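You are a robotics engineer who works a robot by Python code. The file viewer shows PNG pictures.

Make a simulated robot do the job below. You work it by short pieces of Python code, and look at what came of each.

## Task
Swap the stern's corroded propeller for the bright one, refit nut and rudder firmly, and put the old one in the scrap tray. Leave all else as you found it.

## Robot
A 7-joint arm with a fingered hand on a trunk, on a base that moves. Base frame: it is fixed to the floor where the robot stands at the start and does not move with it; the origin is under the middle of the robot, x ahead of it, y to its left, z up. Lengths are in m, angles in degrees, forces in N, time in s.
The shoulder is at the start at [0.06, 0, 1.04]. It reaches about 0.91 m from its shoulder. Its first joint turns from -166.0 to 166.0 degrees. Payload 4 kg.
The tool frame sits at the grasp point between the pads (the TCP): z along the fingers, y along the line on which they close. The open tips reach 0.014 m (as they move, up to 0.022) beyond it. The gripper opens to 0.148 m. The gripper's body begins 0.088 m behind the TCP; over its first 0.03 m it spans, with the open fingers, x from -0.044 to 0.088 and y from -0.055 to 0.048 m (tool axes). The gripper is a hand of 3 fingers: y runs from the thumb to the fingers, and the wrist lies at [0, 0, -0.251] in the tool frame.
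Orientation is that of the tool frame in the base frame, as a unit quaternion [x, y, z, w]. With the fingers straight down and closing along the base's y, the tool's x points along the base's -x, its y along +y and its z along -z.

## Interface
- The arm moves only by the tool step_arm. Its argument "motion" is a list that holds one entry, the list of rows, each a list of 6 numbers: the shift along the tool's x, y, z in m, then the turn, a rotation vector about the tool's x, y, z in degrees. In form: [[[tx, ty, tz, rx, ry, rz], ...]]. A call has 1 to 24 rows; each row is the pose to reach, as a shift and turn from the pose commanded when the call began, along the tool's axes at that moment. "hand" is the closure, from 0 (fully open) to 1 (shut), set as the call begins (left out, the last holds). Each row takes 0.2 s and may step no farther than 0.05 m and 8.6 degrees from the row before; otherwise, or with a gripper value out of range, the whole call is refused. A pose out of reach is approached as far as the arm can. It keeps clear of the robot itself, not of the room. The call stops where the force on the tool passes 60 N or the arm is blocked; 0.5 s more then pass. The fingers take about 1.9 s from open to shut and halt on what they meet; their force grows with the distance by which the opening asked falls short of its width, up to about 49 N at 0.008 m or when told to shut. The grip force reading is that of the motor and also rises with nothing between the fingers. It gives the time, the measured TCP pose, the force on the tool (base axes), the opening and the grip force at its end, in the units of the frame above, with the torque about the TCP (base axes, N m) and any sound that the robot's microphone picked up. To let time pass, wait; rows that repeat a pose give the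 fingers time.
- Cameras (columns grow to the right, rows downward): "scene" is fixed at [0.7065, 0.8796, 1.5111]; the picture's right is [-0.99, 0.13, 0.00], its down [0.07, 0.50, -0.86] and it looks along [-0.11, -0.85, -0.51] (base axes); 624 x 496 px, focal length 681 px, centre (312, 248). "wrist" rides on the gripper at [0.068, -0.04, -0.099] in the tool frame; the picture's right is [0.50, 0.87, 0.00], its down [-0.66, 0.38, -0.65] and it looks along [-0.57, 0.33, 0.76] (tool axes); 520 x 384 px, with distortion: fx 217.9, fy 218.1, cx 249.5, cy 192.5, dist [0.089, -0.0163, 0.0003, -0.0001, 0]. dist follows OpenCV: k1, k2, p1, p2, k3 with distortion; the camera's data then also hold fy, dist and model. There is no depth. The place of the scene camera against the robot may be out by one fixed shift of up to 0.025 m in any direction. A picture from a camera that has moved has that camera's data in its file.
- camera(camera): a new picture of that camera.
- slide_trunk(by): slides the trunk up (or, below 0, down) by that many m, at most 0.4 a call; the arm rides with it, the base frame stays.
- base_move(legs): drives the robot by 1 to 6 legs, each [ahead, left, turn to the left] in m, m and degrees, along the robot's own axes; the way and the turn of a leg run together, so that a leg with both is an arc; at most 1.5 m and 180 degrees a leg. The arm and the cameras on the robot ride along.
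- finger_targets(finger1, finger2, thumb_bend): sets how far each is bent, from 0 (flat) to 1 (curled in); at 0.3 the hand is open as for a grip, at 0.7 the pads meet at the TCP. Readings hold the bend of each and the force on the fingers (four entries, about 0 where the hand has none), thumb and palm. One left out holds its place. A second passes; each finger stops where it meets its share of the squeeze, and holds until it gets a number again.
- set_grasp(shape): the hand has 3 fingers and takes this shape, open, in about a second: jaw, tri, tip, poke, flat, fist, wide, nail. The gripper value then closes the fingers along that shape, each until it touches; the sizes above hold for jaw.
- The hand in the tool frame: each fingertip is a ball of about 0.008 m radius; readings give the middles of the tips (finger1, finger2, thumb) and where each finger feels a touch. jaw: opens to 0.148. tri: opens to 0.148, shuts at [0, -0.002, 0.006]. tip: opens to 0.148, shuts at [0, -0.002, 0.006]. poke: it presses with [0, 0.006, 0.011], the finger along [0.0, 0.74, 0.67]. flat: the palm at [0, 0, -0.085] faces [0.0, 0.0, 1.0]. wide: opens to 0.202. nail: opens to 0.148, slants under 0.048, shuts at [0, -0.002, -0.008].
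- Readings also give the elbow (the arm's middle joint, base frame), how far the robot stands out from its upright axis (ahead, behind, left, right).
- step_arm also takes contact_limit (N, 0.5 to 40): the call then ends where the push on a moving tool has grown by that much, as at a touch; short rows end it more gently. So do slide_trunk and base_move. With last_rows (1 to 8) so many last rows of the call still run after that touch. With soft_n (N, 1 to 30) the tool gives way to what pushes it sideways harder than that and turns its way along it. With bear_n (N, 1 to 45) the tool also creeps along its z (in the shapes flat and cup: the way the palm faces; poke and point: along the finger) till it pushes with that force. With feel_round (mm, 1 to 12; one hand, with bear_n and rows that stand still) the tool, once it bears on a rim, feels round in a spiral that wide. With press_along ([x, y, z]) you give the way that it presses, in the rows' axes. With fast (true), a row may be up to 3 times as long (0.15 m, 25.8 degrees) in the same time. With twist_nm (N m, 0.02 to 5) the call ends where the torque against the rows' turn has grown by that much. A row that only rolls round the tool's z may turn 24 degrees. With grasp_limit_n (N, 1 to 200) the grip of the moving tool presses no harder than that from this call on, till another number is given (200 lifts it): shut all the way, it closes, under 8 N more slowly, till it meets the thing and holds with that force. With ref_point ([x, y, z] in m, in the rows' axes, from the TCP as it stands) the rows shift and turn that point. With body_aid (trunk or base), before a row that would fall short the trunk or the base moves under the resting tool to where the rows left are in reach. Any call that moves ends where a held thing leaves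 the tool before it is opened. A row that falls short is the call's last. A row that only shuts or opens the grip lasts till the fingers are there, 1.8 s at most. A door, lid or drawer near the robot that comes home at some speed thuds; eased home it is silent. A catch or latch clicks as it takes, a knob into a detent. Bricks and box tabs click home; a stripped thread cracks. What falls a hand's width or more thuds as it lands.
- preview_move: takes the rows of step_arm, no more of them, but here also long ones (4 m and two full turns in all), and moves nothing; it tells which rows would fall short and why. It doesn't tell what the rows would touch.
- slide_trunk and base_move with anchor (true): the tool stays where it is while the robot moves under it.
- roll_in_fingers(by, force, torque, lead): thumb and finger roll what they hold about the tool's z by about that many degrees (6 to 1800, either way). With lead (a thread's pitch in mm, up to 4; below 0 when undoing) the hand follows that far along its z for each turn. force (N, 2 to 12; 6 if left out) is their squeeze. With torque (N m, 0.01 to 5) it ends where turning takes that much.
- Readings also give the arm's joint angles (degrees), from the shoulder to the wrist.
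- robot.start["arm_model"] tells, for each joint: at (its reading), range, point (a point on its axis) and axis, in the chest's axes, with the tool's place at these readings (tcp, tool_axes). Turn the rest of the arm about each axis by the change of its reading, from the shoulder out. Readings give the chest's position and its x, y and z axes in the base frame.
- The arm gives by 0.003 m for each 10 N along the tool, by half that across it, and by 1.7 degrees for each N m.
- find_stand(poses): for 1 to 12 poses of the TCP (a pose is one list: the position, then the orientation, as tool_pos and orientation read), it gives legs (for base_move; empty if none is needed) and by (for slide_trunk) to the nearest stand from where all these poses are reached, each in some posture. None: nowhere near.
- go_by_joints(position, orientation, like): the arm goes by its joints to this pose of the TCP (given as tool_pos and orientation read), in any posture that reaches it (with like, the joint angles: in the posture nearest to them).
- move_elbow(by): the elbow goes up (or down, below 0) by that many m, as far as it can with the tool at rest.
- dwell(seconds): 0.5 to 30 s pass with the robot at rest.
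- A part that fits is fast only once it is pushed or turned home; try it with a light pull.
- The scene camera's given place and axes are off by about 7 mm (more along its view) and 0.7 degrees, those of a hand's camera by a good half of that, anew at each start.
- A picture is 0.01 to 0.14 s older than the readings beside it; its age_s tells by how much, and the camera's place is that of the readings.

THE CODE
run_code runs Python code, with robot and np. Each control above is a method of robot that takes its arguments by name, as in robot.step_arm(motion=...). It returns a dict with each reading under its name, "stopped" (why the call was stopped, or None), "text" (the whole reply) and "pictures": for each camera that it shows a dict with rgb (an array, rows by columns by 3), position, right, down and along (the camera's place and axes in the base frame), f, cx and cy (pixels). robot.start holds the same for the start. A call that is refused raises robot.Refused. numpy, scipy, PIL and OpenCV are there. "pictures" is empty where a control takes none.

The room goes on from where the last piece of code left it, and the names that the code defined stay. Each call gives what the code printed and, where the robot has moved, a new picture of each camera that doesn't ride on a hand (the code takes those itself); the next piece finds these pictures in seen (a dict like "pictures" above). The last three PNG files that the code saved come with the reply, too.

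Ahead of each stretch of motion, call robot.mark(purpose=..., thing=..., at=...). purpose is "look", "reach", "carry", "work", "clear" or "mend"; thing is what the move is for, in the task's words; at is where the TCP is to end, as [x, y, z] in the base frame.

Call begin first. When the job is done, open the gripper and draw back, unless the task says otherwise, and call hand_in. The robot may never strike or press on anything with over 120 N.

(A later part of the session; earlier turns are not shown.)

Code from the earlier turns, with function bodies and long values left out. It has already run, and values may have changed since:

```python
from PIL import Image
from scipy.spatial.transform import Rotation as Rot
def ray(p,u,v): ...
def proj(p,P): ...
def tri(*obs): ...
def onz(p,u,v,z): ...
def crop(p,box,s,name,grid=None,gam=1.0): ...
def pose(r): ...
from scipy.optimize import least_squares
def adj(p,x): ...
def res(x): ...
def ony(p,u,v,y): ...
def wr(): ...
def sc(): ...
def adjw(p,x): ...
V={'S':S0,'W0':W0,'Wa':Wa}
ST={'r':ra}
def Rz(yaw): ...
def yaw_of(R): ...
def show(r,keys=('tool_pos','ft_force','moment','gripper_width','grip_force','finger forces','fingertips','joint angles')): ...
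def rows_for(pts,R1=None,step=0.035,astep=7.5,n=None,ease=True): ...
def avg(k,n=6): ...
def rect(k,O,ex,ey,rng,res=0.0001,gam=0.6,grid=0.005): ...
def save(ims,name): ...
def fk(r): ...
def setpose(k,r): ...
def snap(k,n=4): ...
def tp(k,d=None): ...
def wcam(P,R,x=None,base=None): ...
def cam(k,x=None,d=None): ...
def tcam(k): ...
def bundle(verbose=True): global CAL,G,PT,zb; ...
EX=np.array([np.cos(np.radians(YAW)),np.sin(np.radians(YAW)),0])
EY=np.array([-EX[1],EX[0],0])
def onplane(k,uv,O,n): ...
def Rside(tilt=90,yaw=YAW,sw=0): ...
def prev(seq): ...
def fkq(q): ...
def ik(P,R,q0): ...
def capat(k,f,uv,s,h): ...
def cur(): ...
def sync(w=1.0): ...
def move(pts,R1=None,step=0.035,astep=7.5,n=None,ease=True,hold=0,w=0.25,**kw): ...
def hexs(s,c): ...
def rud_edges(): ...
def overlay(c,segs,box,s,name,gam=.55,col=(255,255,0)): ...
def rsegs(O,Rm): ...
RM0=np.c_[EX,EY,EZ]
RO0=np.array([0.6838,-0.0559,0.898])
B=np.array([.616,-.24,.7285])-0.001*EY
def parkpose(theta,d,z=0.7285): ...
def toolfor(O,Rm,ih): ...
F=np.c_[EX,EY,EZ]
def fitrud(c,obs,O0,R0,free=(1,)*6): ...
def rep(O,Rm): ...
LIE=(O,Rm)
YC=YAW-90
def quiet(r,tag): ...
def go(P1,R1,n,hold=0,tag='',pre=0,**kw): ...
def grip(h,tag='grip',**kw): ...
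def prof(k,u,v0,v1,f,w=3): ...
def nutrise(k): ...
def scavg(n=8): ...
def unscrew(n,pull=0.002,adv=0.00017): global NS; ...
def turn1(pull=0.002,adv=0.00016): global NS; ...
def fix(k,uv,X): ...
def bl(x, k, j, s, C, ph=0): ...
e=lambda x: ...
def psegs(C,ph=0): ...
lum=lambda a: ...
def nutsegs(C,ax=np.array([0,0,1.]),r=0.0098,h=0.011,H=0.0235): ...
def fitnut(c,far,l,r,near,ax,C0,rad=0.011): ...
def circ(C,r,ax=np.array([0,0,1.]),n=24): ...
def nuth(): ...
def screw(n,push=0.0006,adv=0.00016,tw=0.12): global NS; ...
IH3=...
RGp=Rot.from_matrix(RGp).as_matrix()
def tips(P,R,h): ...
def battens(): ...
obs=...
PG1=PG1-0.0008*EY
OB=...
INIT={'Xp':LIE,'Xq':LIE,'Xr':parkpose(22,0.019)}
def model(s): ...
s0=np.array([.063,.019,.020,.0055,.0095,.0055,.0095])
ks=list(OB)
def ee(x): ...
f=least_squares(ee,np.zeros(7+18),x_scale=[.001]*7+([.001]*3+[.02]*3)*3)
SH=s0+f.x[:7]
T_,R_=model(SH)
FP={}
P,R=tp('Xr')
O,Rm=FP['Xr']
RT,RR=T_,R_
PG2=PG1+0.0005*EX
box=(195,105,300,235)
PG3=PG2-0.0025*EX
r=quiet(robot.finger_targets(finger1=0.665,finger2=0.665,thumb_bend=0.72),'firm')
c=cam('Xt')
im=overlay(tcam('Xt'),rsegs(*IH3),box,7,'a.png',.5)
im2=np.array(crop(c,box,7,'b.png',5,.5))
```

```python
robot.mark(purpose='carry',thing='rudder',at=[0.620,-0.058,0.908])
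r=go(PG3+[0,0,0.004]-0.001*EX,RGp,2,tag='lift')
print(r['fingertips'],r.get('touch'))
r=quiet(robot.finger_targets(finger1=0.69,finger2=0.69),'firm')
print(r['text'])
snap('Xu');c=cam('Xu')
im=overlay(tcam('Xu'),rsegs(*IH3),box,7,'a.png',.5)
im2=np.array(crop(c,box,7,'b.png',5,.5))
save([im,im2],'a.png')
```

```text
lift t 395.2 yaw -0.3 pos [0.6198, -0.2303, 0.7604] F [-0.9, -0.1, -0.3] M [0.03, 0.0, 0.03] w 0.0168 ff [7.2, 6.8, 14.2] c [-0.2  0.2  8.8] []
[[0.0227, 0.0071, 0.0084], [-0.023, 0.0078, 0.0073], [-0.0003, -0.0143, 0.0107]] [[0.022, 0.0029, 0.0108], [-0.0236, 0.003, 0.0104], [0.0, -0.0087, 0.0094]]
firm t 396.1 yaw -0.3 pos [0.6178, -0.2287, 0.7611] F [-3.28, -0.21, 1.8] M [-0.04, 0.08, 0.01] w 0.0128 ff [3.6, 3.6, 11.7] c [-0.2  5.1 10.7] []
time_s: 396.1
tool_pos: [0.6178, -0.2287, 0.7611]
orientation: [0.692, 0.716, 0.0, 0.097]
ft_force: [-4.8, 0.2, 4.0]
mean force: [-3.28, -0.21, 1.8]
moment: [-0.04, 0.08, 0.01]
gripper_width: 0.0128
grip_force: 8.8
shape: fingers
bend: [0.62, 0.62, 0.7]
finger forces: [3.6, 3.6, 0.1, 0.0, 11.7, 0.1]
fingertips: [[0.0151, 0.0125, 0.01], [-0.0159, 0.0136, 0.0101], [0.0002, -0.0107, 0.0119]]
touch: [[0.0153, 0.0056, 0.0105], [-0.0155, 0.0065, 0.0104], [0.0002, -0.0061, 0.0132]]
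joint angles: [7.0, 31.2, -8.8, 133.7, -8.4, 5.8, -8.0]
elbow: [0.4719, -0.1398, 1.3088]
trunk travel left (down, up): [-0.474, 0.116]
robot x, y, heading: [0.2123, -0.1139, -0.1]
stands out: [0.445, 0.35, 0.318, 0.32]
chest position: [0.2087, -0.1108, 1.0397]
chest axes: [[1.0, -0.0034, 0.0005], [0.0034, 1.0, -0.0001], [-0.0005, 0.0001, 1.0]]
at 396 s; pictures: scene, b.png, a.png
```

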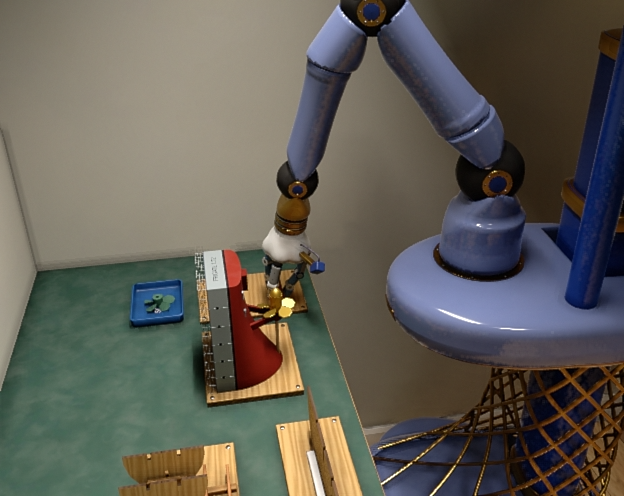

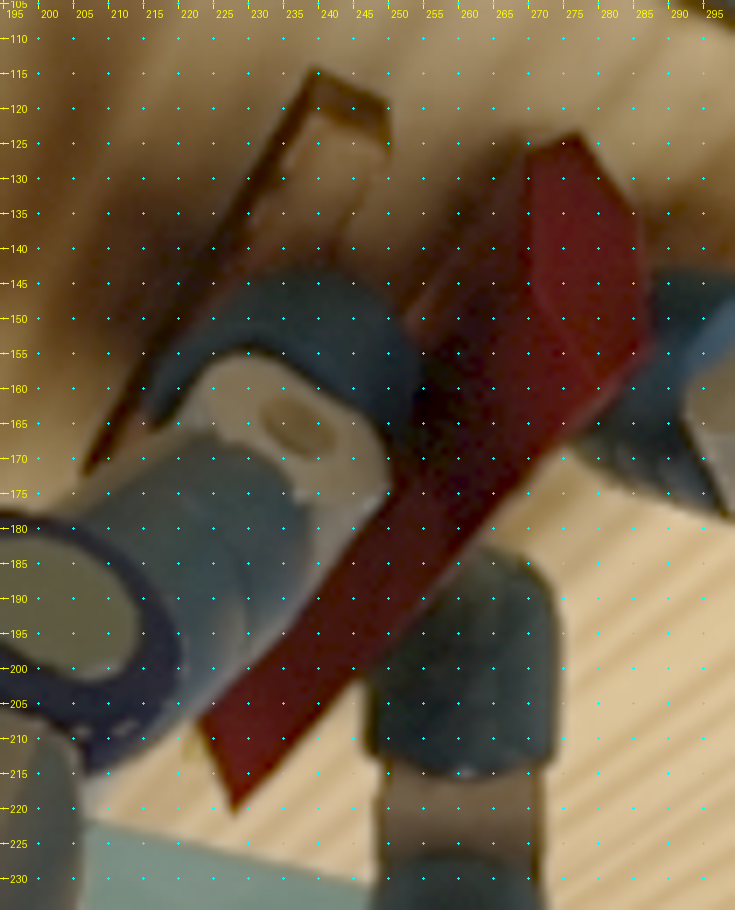

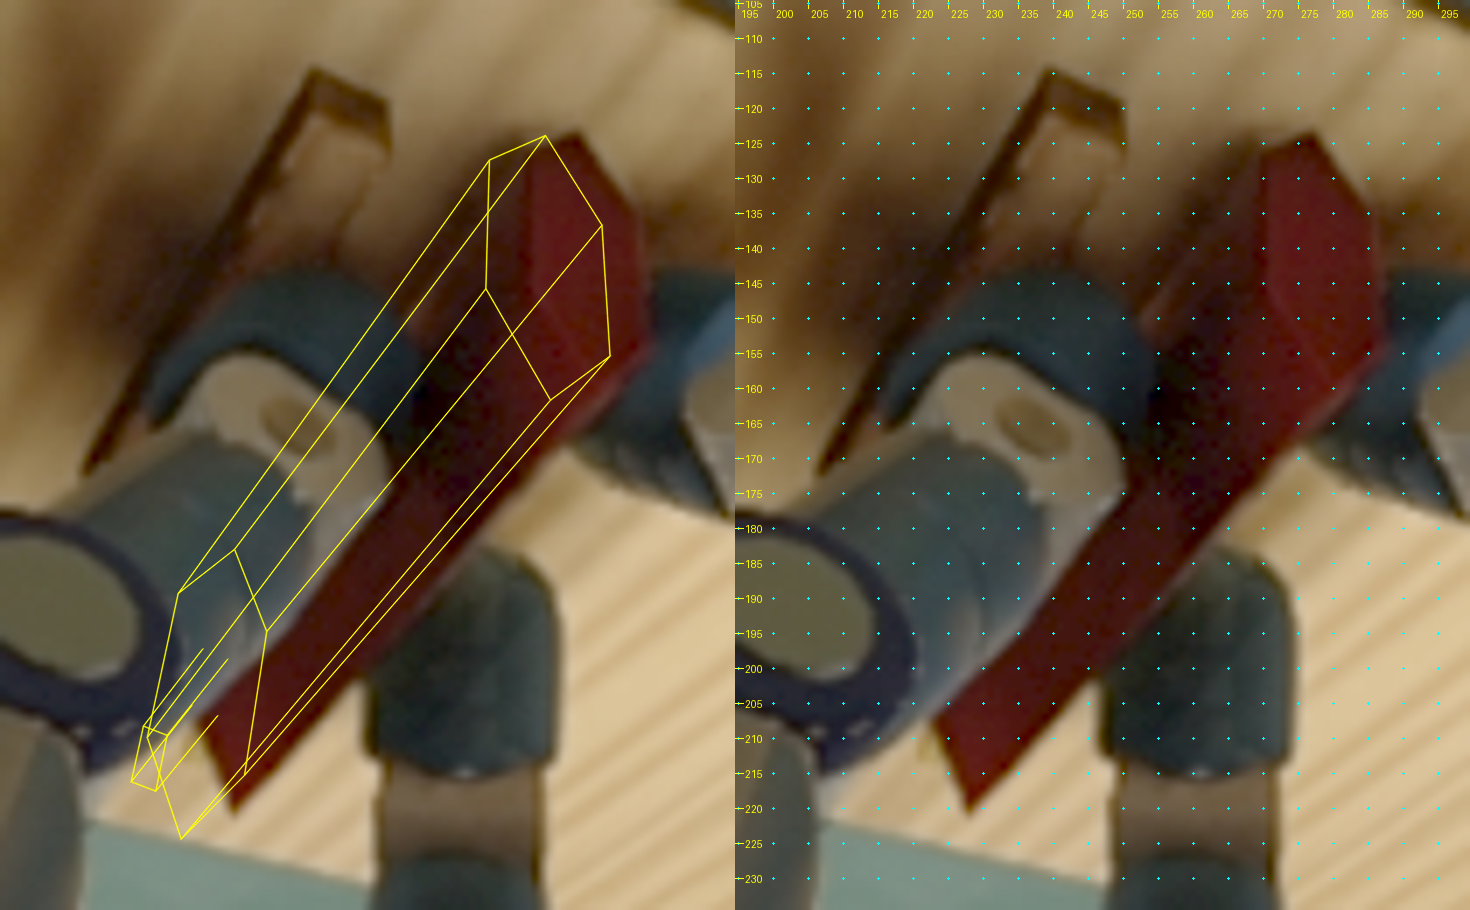

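```python
robot.mark(purpose='mend',thing='rudder',at=list(PG2))
r=go(PG2,RGp,3,pre=1,tag='ease off',hand=0.815,grasp_limit_n=6)
print(r['fingertips'],r['shape'])
snap('Xv')
save([np.array(crop(V[k],box,7,'b.png',5,.5)) for k in ('Xv','Xr')],'a.png')
```

```text
ease off t 398.2 yaw -0.2 pos [0.6231, -0.2298, 0.7562] F [0.0, 0.2, -0.2] M [0.01, -0.06, 0.03] w 0.0268 ff [0.1, 0.0, 0.2] c [ 0.2 -0.2  5.7] []
[[0.019, 0.0114, 0.0053], [-0.0183, 0.0113, 0.006], [-0.0002, -0.0232, 0.0057]] tip
at 398 s; pictures: scene, b.png, a.png
```

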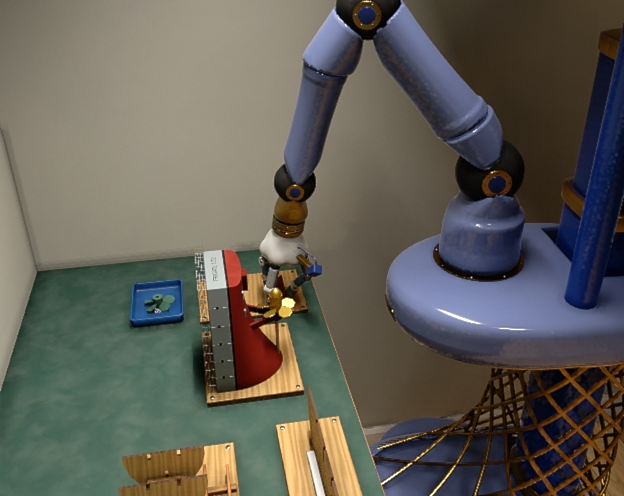

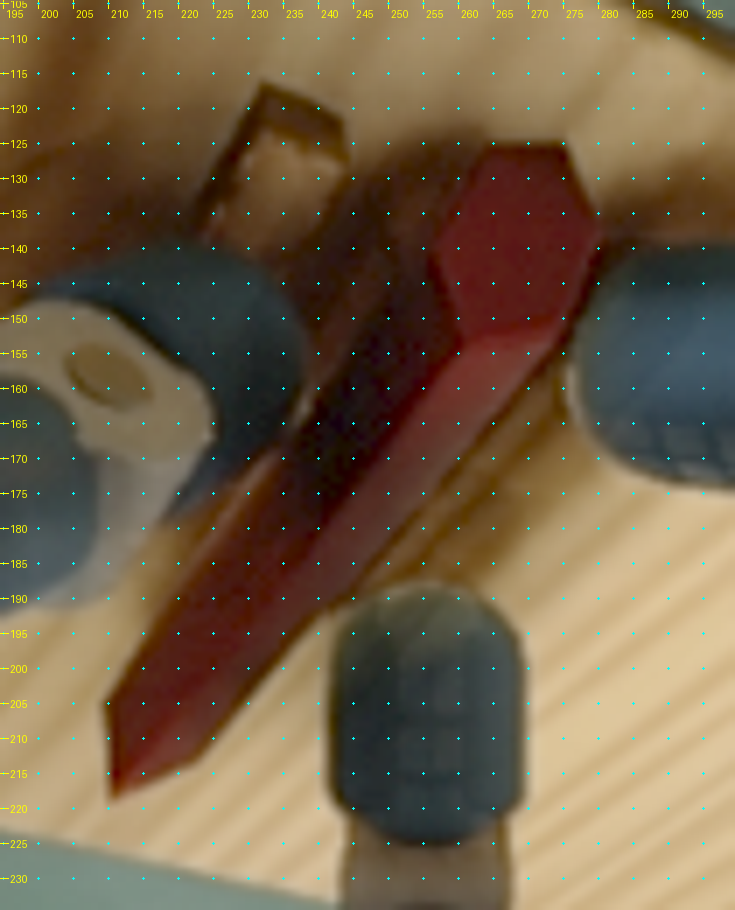

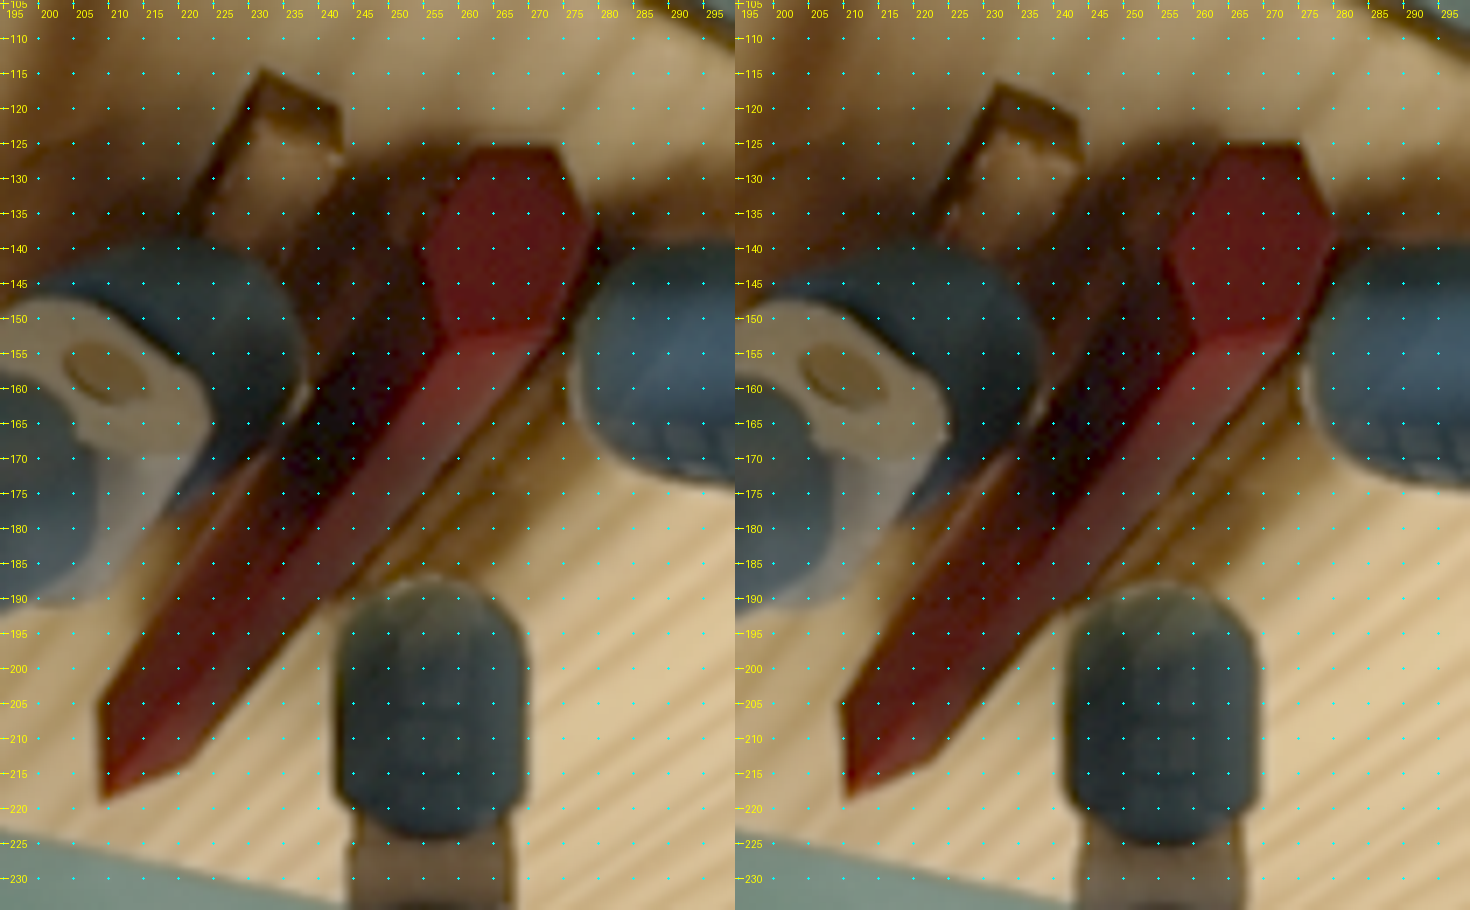

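```python
robot.mark(purpose='reach',thing='rudder',at=list(PG2))
r=go(PG2-0.0005*EY,RGp,1,hold=2,tag='pinch',hand=0.91,grasp_limit_n=6)
print(r['fingertips'],r.get('touch'))
robot.mark(purpose='carry',thing='rudder',at=[0.620,-0.058,0.908])
if min(r['finger forces'][0],r['finger forces'][1])>1:
    r=go(PG2-0.0005*EY+[0,0,0.004]-0.001*EX,RGp,2,hold=1,tag='lift',grasp_limit_n=20)
print(r['text'])
snap('Xw');c=cam('Xw')
im=overlay(tcam('Xw'),rsegs(*IH3),box,7,'a.png',.5)
im2=np.array(crop(c,box,7,'b.png',5,.5))
save([im,im2],'a.png')
```

```text
pinch t 399.5 yaw -0.2 pos [0.6231, -0.2298, 0.7565] F [-0.3, -0.01, -0.06] M [0.0, 0.02, 0.01] w 0.0152 ff [3.1, 3.1, 6.5] c [-0.1 -0.1  5.1] []
[[0.0092, 0.0087, 0.0043], [-0.009, 0.0076, 0.0052], [-0.0004, -0.0166, 0.0059]] [[0.0105, 0.0011, 0.004], [-0.0092, 0.0006, 0.0053], [-0.0004, -0.0114, 0.0061]]
lift t 400.3 yaw -0.2 pos [0.623, -0.2296, 0.7619] F [-0.2, -0.1, -0.4] M [0.03, -0.01, 0.02] w 0.0155 ff [9.9, 10.5, 13.5] c [ 0.4 -1.   3.4] []
time_s: 400.3
tool_pos: [0.623, -0.2296, 0.7619]
orientation: [0.691, 0.716, 0.002, 0.098]
ft_force: [-0.2, -0.1, -0.4]
moment: [0.03, -0.01, 0.02]
gripper_width: 0.0155
grip_force: 14.4
shape: tip
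bend: [0.71, 0.71, 0.65]
finger forces: [9.9, 10.5, 0.0, 0.1, 13.5, 0.0]
fingertips: [[0.0075, 0.0069, 0.0027], [-0.0058, 0.0068, 0.0015], [-0.0004, -0.0166, 0.0059]]
touch: [[0.0043, 0.0024, 0.0045], [-0.0028, 0.0037, 0.0039], [0.0002, -0.0107, 0.0051]]
joint angles: [7.1, 31.5, -8.6, 133.1, -8.3, 5.8, -8.0]
elbow: [0.4725, -0.1433, 1.3062]
joints allow a turn about the tool's z of: [260.0, -230.0]
trunk travel left (down, up): [-0.474, 0.116]
robot x, y, heading: [0.2123, -0.1139, -0.1]
stands out: [0.449, 0.35, 0.318, 0.32]
chest position: [0.2091, -0.1113, 1.0393]
chest axes: [[1.0, -0.0034, 0.0], [0.0034, 1.0, -0.0001], [0.0, 0.0001, 1.0]]
at 400 s; pictures: scene, b.png, a.png
```

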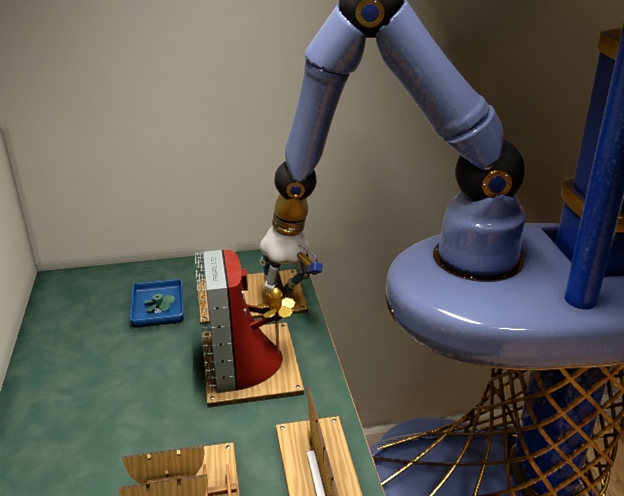

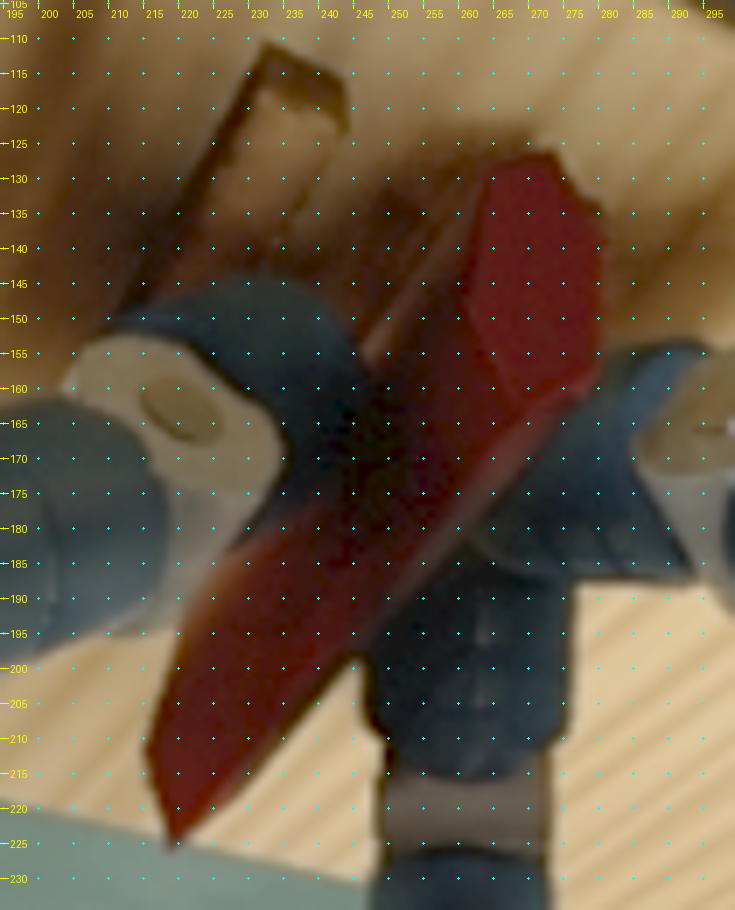

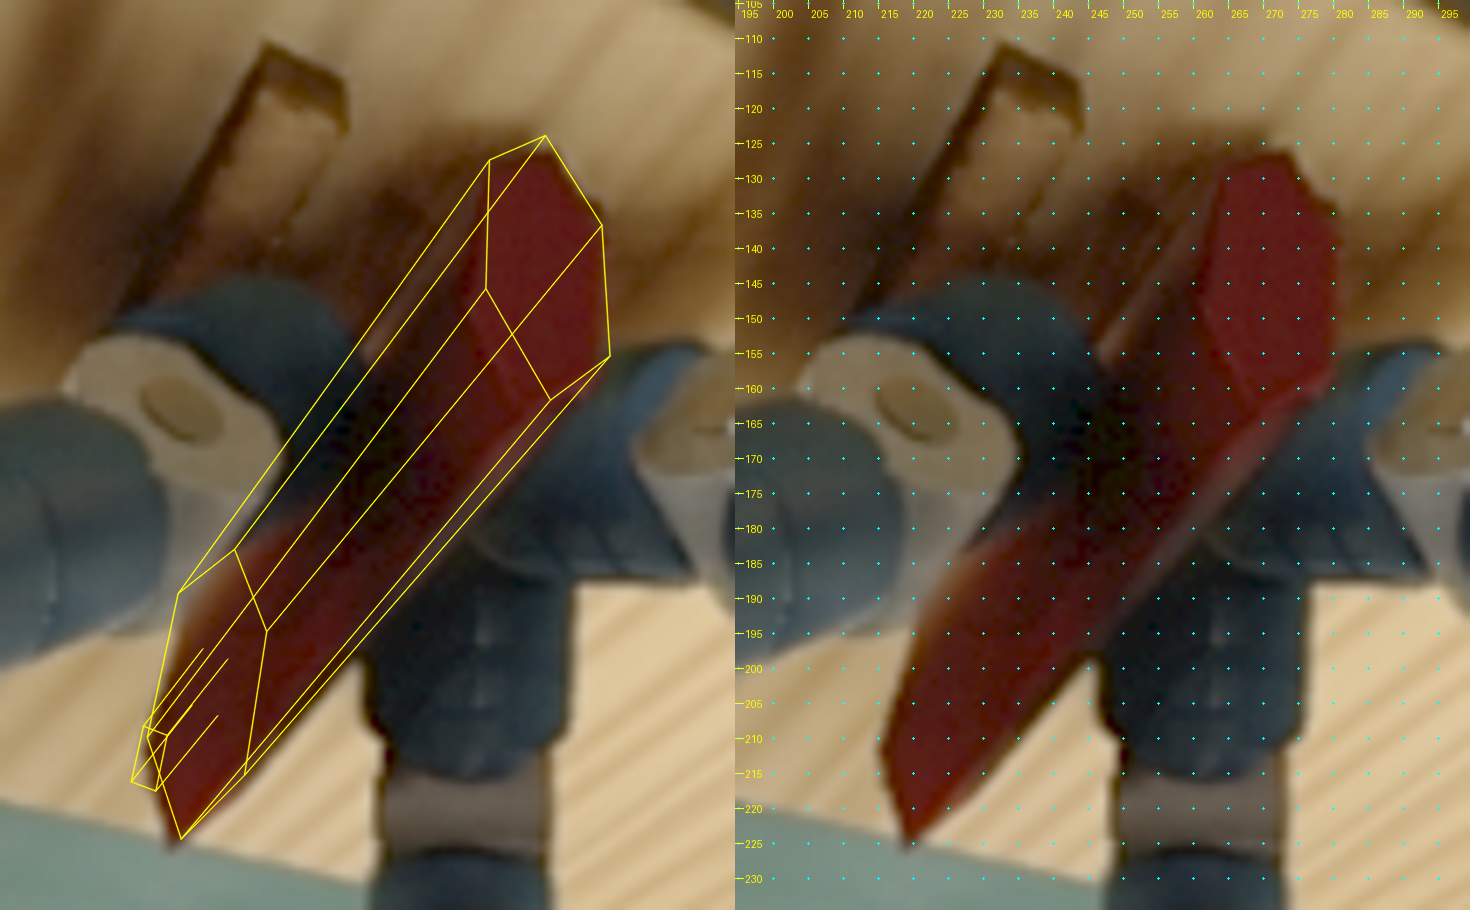

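```python
ob=[(RT[3],(273.3,125.7)),(RT[4],(264,128)),(RT[5],(261,147.5)),(RT[0],(269,163)),(RT[1],(280.3,157.5)),(RT[2],(281,138)),(RR[0],(218.8,226.3)),(RR[5],(215,211.5))]
IH4=fitrud(tcam('Xw'),ob,*IH3)
print(IH4[0].round(4),Rot.from_matrix(IH3[1].T@IH4[1]).as_rotvec(degrees=True).round(1))
im=overlay(tcam('Xw'),rsegs(*IH4),box,7,'a.png',.5)
save([im,np.array(crop(V['Xw'],box,7,'b.png',5,.4))],'a.png')
bx=(195,110,300,245)
save([np.array(crop(V[k],bx,7,'b.png',5,.4)) for k in('Wl','Wm')],'b.png')
print(PT)
```

```text
res [ 0.2 -0.5  0.1  0.5  0.1 -0.6  0.3  0.4 -0.6 -0.2 -0.1  0.3  0.   0.1  0.  -0. ]
[-0.0381 -0.004   0.0109] [3.9 1.3 1.6]
{'stern NL': array([0.61338896, 0.02624333, 0.72913297]), 'stern FL': array([0.75526084, 0.03197246, 0.72887512]), 'stern NR': array([ 0.62196158, -0.14610952,  0.72894055]), 'parts NL': array([ 0.57612814, -0.20532471,  0.72819518]), 'parts FL': array([ 0.76755437, -0.19645301,  0.72755583]), 'keel a': array([0.56589084, 0.11159779, 0.72897121]), 'keel b': array([0.64846913, 0.1158508 , 0.72913792]), 'fr': array([0.73260491, 0.13942085, 0.72733274]), 'parts FR': array([ 0.77342068, -0.32775229,  0.72815284]), 'transomL': array([0.71331992, 0.00470453, 0.92359292]), 'sockL': array([ 0.68420493, -0.04627105,  0.91128628]), 'rudroot': array([ 0.68324464, -0.05583159,  0.9178994 ]), 'rail2': array([ 0.63241046, -0.21345541,  0.72941091]), 'sockR': array([ 0.6850271 , -0.06692406,  0.91126757]), 'sockRb': array([ 0.69435325, -0.06640763,  0.91176034]), 'sockLb': array([ 0.69291246, -0.04555121,  0.91215967]), 'newhole': array([ 0.68205145, -0.25965868,  0.74573254]), 'nuttip': array([ 0.63814044, -0.05777623,  0.87386561]), 'stern FR': array([ 0.76386153, -0.1394414 ,  0.72888762]), 'rudtipT': array([ 0.62036062, -0.05899238,  0.91622666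]), 'rudtipB': array([ 0.61994217, -0.06095533,  0.8790888 ]), 'transomR': array([ 0.72095709, -0.11232535,  0.92351949]), 'deckR': array([ 0.75474986, -0.11049916,  0.92338505]), 'batF': array([ 0.60419309, -0.21420635,  0.73512838]), 'batR': array([ 0.63063767, -0.21215522,  0.73777263]), 'slot': array([ 0.68498305, -0.05692398,  0.89606645]), 'stud': array([ 0.6383864 , -0.05873878,  0.85860089])}
at 400 s; pictures: a.png, b.png
```

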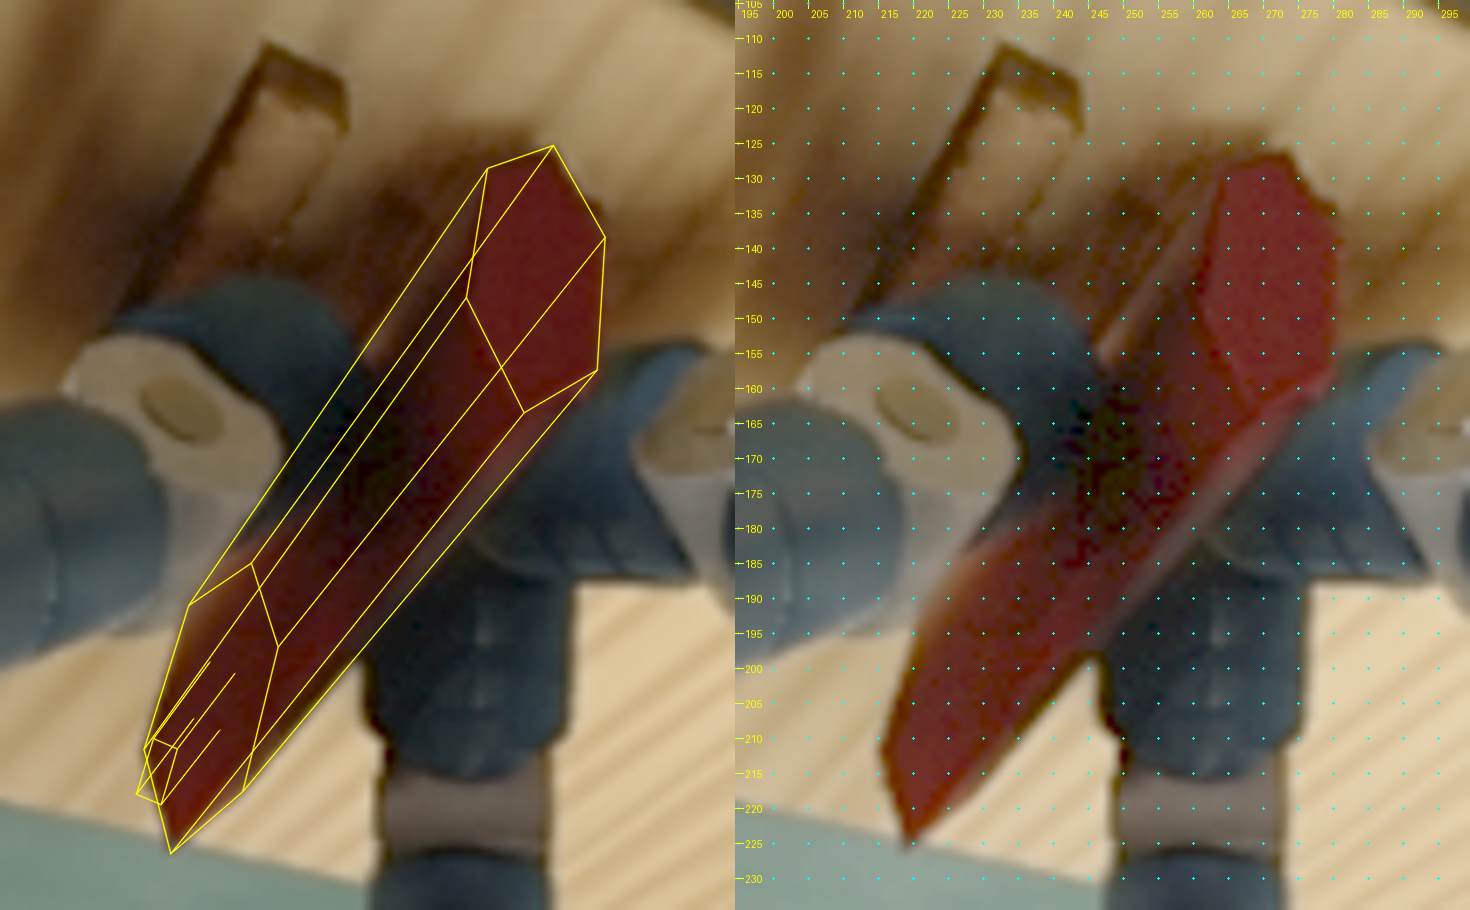

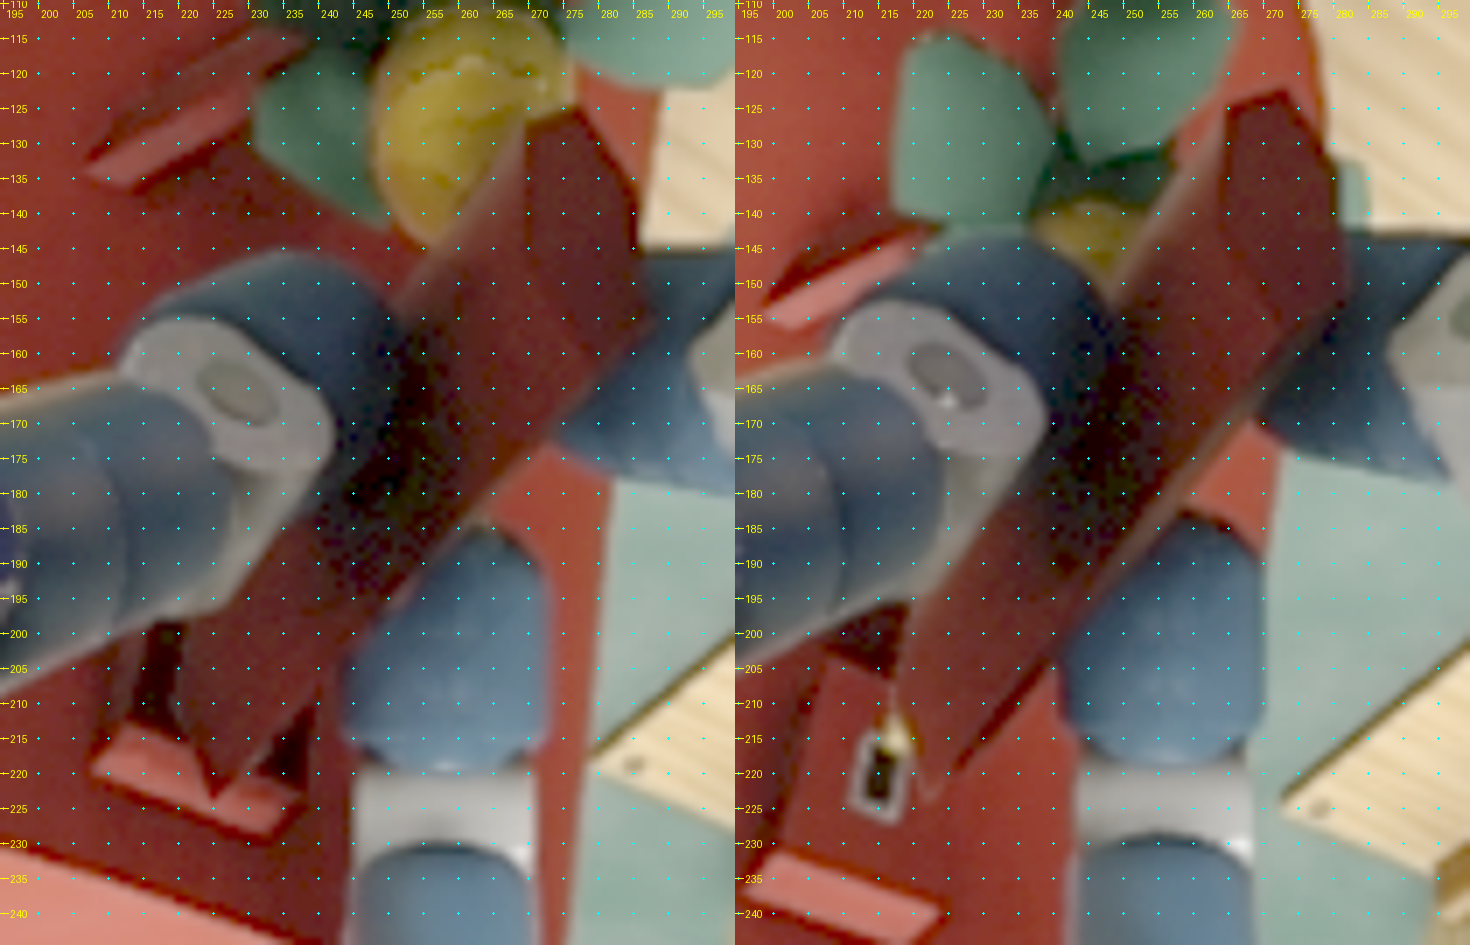

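```python
ob=[(RT[3],(276.8,124.3)),(RT[4],(269.3,127.3)),(RT[2],(285.3,136.5)),(RT[1],(287.3,155.8)),(RR[0],(225.3,223.3)),(RT[5],(269.5,146)),(RT[0],(278.5,161)),(RR[5],(219.3,209))]
Ml=fitrud(cam('Wl'),ob,RO0,RM0);print(Ml[0].round(4),Rot.from_matrix(RM0.T@Ml[1]).as_rotvec(degrees=True).round(1))
Ml2=fitrud(cam('Wl'),ob,RO0,RM0,free=(1,1,1,0,0,0));print(Ml2[0].round(4))
print('sock',(PT['sockL']+PT['sockR'])/2)
MO=np.array([0.6843,-0.0565,0.8975])
PH,RHm=toolfor(MO,RM0,IH4);RHm=Rot.from_matrix(RHm).as_matrix();print(PH,RHm.round(3))
PRE=PH-0.026*EX+[0,0,0.0015]
P0,R0=cur()
from scipy.spatial.transform import Slerp
sl=Slerp([0,1],Rot.from_matrix([R0,RHm]))
way=[(0.620,-0.228,0.785),(0.608,-0.195,0.85),(0.598,-0.125,0.905),(0.598,-0.072,0.917),tuple(PRE-0.010*EX+[0,-0.001,0.004]),tuple(PRE)]
rows=rows_for(way,RHm,0.03,7.5,None,True)
for rw in rows:
    P=P0+R0@np.array(rw[:3]);R=R0@Rot.from_rotvec(rw[3:],degrees=True).as_matrix()
    O=P+R@IH4[0];Rm=R@IH4[1]
    print(P.round(3),'yaw',round(yaw_of(R)-YC),'tenon',(O+Rm@[0.016,0,0]).round(3),'rootfoot',(O+Rm@RR[3]).round(3))
print(robot.preview_move(motion=[rows])['text'])
```

```text
res [ 0.2 -0.3  0.1  0.2 -0.2  0.2 -0.5 -0.5 -0.5  0.1  0.  -0.3  0.4  0.5  0.5  0. ]
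[ 0.6837 -0.0565  0.8977] [-0.3  0.  -0.1]
res [ 0.3 -0.2  0.1  0.2 -0.1  0.3 -0.5 -0.6 -0.5  0.1 -0.1 -0.3  0.2  0.4  0.6  0.1]
[ 0.6836 -0.0564  0.8978]
sock [ 0.68461601 -0.05659756  0.91127693]
[ 0.64503245 -0.05289276  0.90311494] [[-0.991 -0.019  0.13 ]
 [-0.027  0.998 -0.064]
 [-0.129 -0.067 -0.989]]
[ 0.621 -0.229  0.775] yaw 5 tenon [ 0.625 -0.285  0.77 ] rootfoot [ 0.627 -0.269  0.749]
[ 0.619 -0.227  0.789] yaw 9 tenon [ 0.628 -0.282  0.784] rootfoot [ 0.628 -0.266  0.764]
[ 0.617 -0.223  0.804] yaw 14 tenon [ 0.63  -0.276  0.8  ] rootfoot [ 0.629 -0.261  0.779]
[ 0.614 -0.215  0.821] yaw 20 tenon [ 0.633 -0.267  0.816] rootfoot [ 0.629 -0.252  0.796]
[ 0.61  -0.204  0.838] yaw 27 tenon [ 0.635 -0.254  0.834] rootfoot [ 0.63  -0.24   0.813]
[ 0.607 -0.192  0.854] yaw 33 tenon [ 0.637 -0.239  0.85 ] rootfoot [ 0.63  -0.225  0.829]
[ 0.604 -0.177  0.87 ] yaw 41 tenon [ 0.64  -0.219  0.867] rootfoot [ 0.631 -0.207  0.846]
[ 0.601 -0.159  0.886] yaw 48 tenon [ 0.641 -0.197  0.882] rootfoot [ 0.631 -0.186  0.861]
[ 0.599 -0.14   0.898] yaw 55 tenon [ 0.644 -0.172  0.895] rootfoot [ 0.631 -0.163  0.874]
[ 0.598 -0.121  0.906] yaw 62 tenon [ 0.647 -0.148  0.903] rootfoot [ 0.633 -0.141  0.882]
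[ 0.598 -0.101  0.912] yaw 68 tenon [ 0.649 -0.123  0.908] rootfoot [ 0.635 -0.117  0.887]
[ 0.598 -0.083  0.916] yaw 74 tenon [ 0.651 -0.099  0.912] rootfoot [ 0.636 -0.096  0.891]
[ 0.599 -0.069  0.916] yaw 79 tenon [ 0.653 -0.08   0.912] rootfoot [ 0.637 -0.078  0.891]
[ 0.607 -0.057  0.91 ] yaw 84 tenon [ 0.662 -0.064  0.905] rootfoot [ 0.646 -0.063  0.884]
[ 0.619 -0.054  0.905] yaw 88 tenon [ 0.674 -0.057  0.899] rootfoot [ 0.658 -0.058  0.879]
every row is in reach
fingertips at the last pose, as now bent (base frame): [[0.613, -0.047, 0.9], [0.625, -0.047, 0.903], [0.621, -0.07, 0.9]]
at 400 s; pictures: scene
```

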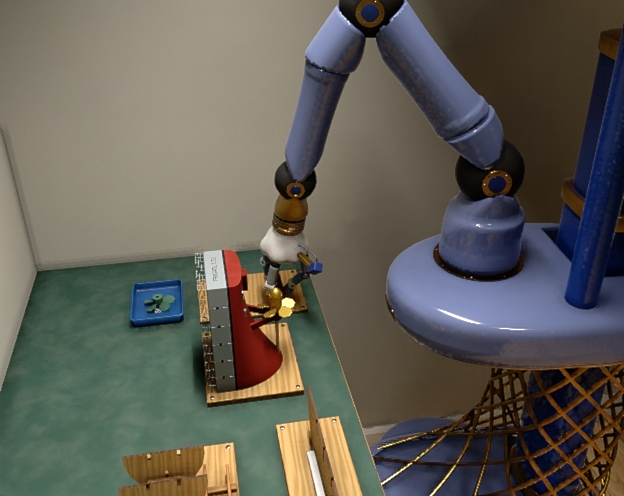

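```python
MO=np.array([0.6837,-0.0565,0.8976])
PH,RHm=toolfor(MO,RM0,IH4);RHm=Rot.from_matrix(RHm).as_matrix()
PRE=PH-0.026*EX+[0,0,0.001]
way[-2:]=[tuple(PRE-0.010*EX+[0,-0.001,0.004]),tuple(PRE)]
robot.mark(purpose='carry',thing='rudder',at=list(PH))
r=move(way,RHm,n=19,hold=1)
snap('Xx',6);c=cam('Xx')
bx=(190,110,295,245)
im=overlay(tcam('Xx'),rsegs(*IH4),bx,7,'a.png',.4)
save([im,np.array(crop(V['Xx'],bx,7,'b.png',5,.4))],'a.png')
V['Stmp']=scavg(12);P,R=tp('Xx')
im=overlay(cam('Stmp'),rsegs(P+R@IH4[0],R@IH4[1]),(235,250,315,310),11,'b.png',.5)
save([im,np.array(crop(V['Stmp'],(235,250,315,310),11,'b.png',5,.5))],'b.png')
```

```text
t 404.7 stopped: None yaw 0.45 z-axis [ 0.134  -0.061  -0.9891]
  tool_pos [0.6193, -0.0545, 0.9038]; ft_force [-0.8, 0.5, -0.1]; moment [-0.01, -0.01, -0.02]; gripper_width 0.0148; grip_force 11.9; finger forces [8.0, 9.4, 0.0, 0.0, 13.3, 0.0]; fingertips [[0.007, 0.0061, 0.0026], [-0.0059, 0.0066, 0.0031], [0.0002, -0.0157, 0.0068]]; joint angles [6.4, 8.4, 20.8, 130.2, -13.9, 36.1, -66.1]
  >> touch: [[0.0053, 0.0021, 0.0051], [-0.0033, 0.0014, 0.0047], [0.0003, -0.0126, 0.0057]]
  >> joints allow a turn about the tool's z of: [250.0, -110.0]
  meas-target mm [ 0.8 -0.4 -0.4]
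at 405 s; pictures: scene, a.png, b.png
```

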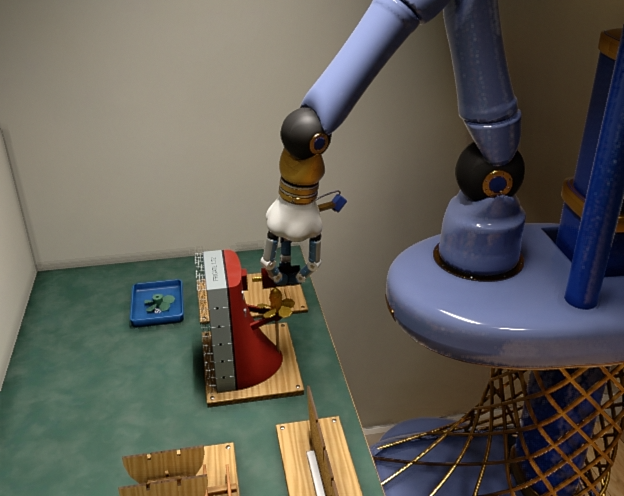

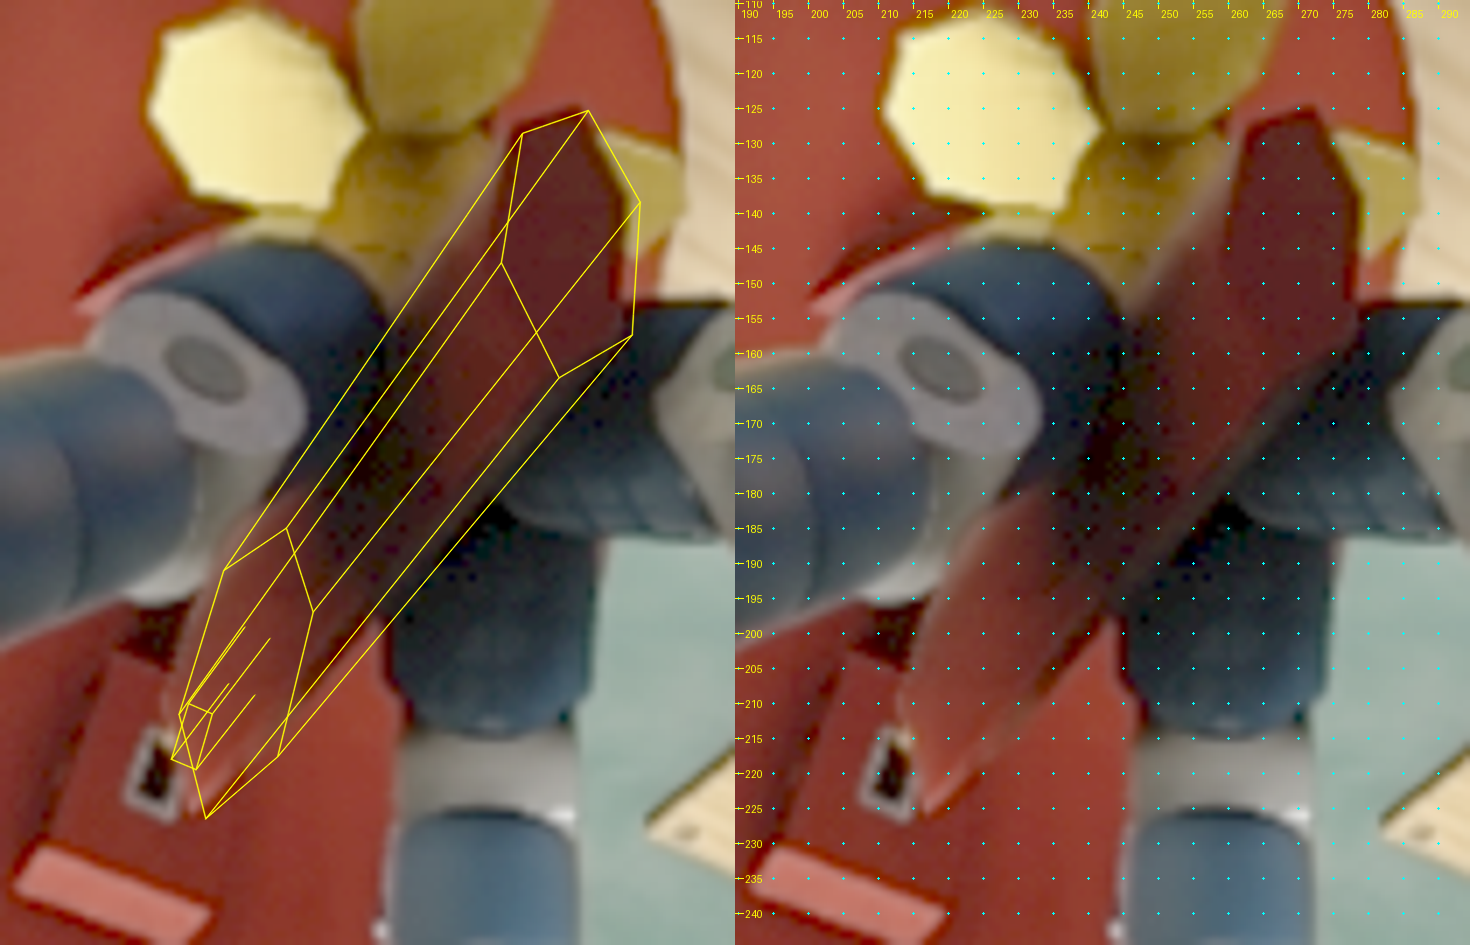

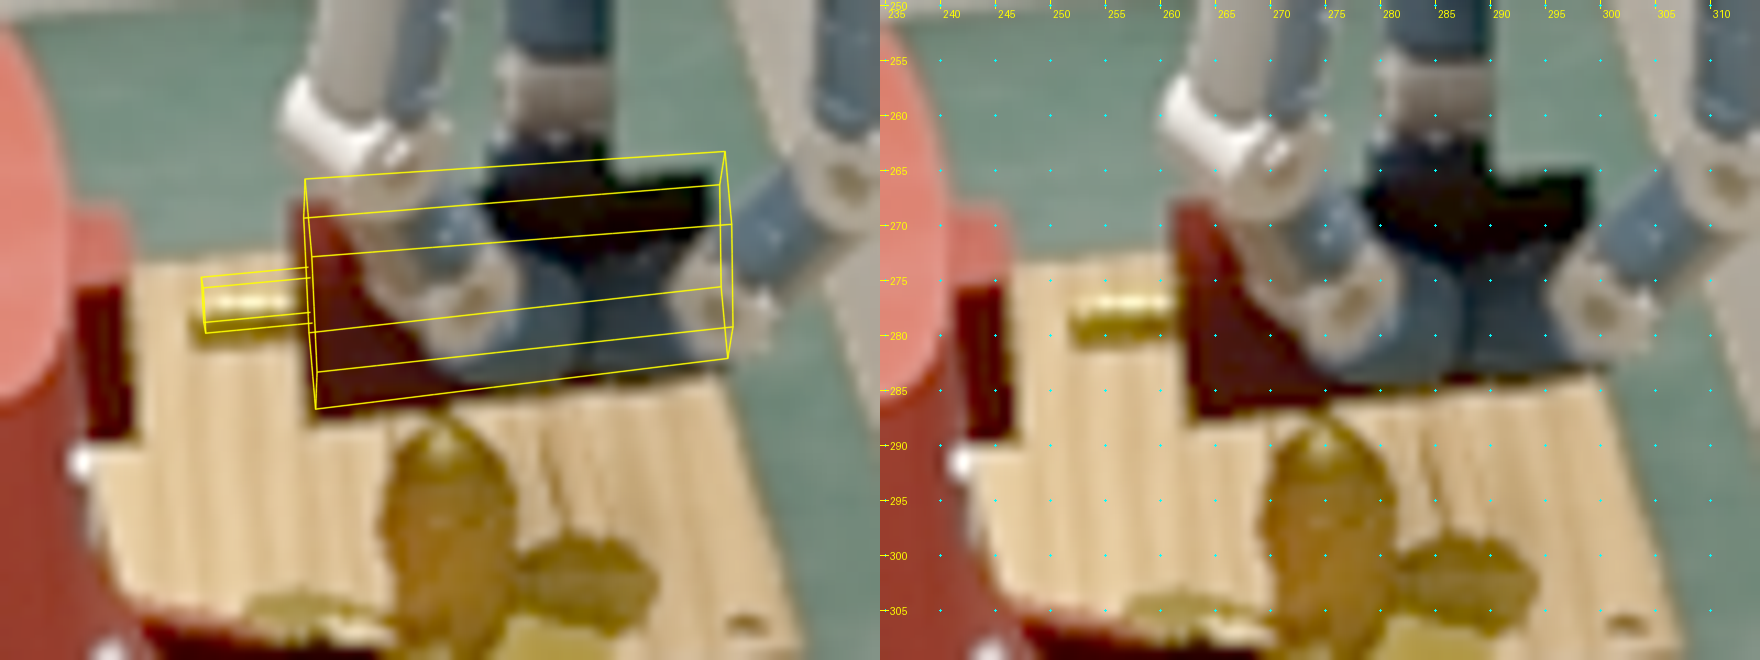

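```python
bs=(238,255,305,300)
ims=[]
for k,pp in (('S',(MO,RM0)),('Sm',(MO-0.027*EX,RM0)),('Stmp',(MO-0.0245*EX,RM0))):
    ims.append(np.hstack([overlay(cam(k),rsegs(*pp),bs,12,'b.png',.5),np.array(crop(V[k],bs,12,'b.png',5,.5))]))
Image.fromarray(np.vstack(ims)).save('b.png')
save([np.array(crop(V[k],(190,195,245,245),14,'a.png',5,.45)) for k in('Xx','Wm')],'a.png')
save([np.array(crop(V[k],(245,115,295,170),14,'c.png',5,.45)) for k in('Xx','Wm')],'c.png')
```

```text
at 405 s; pictures: b.png, a.png, c.png
```

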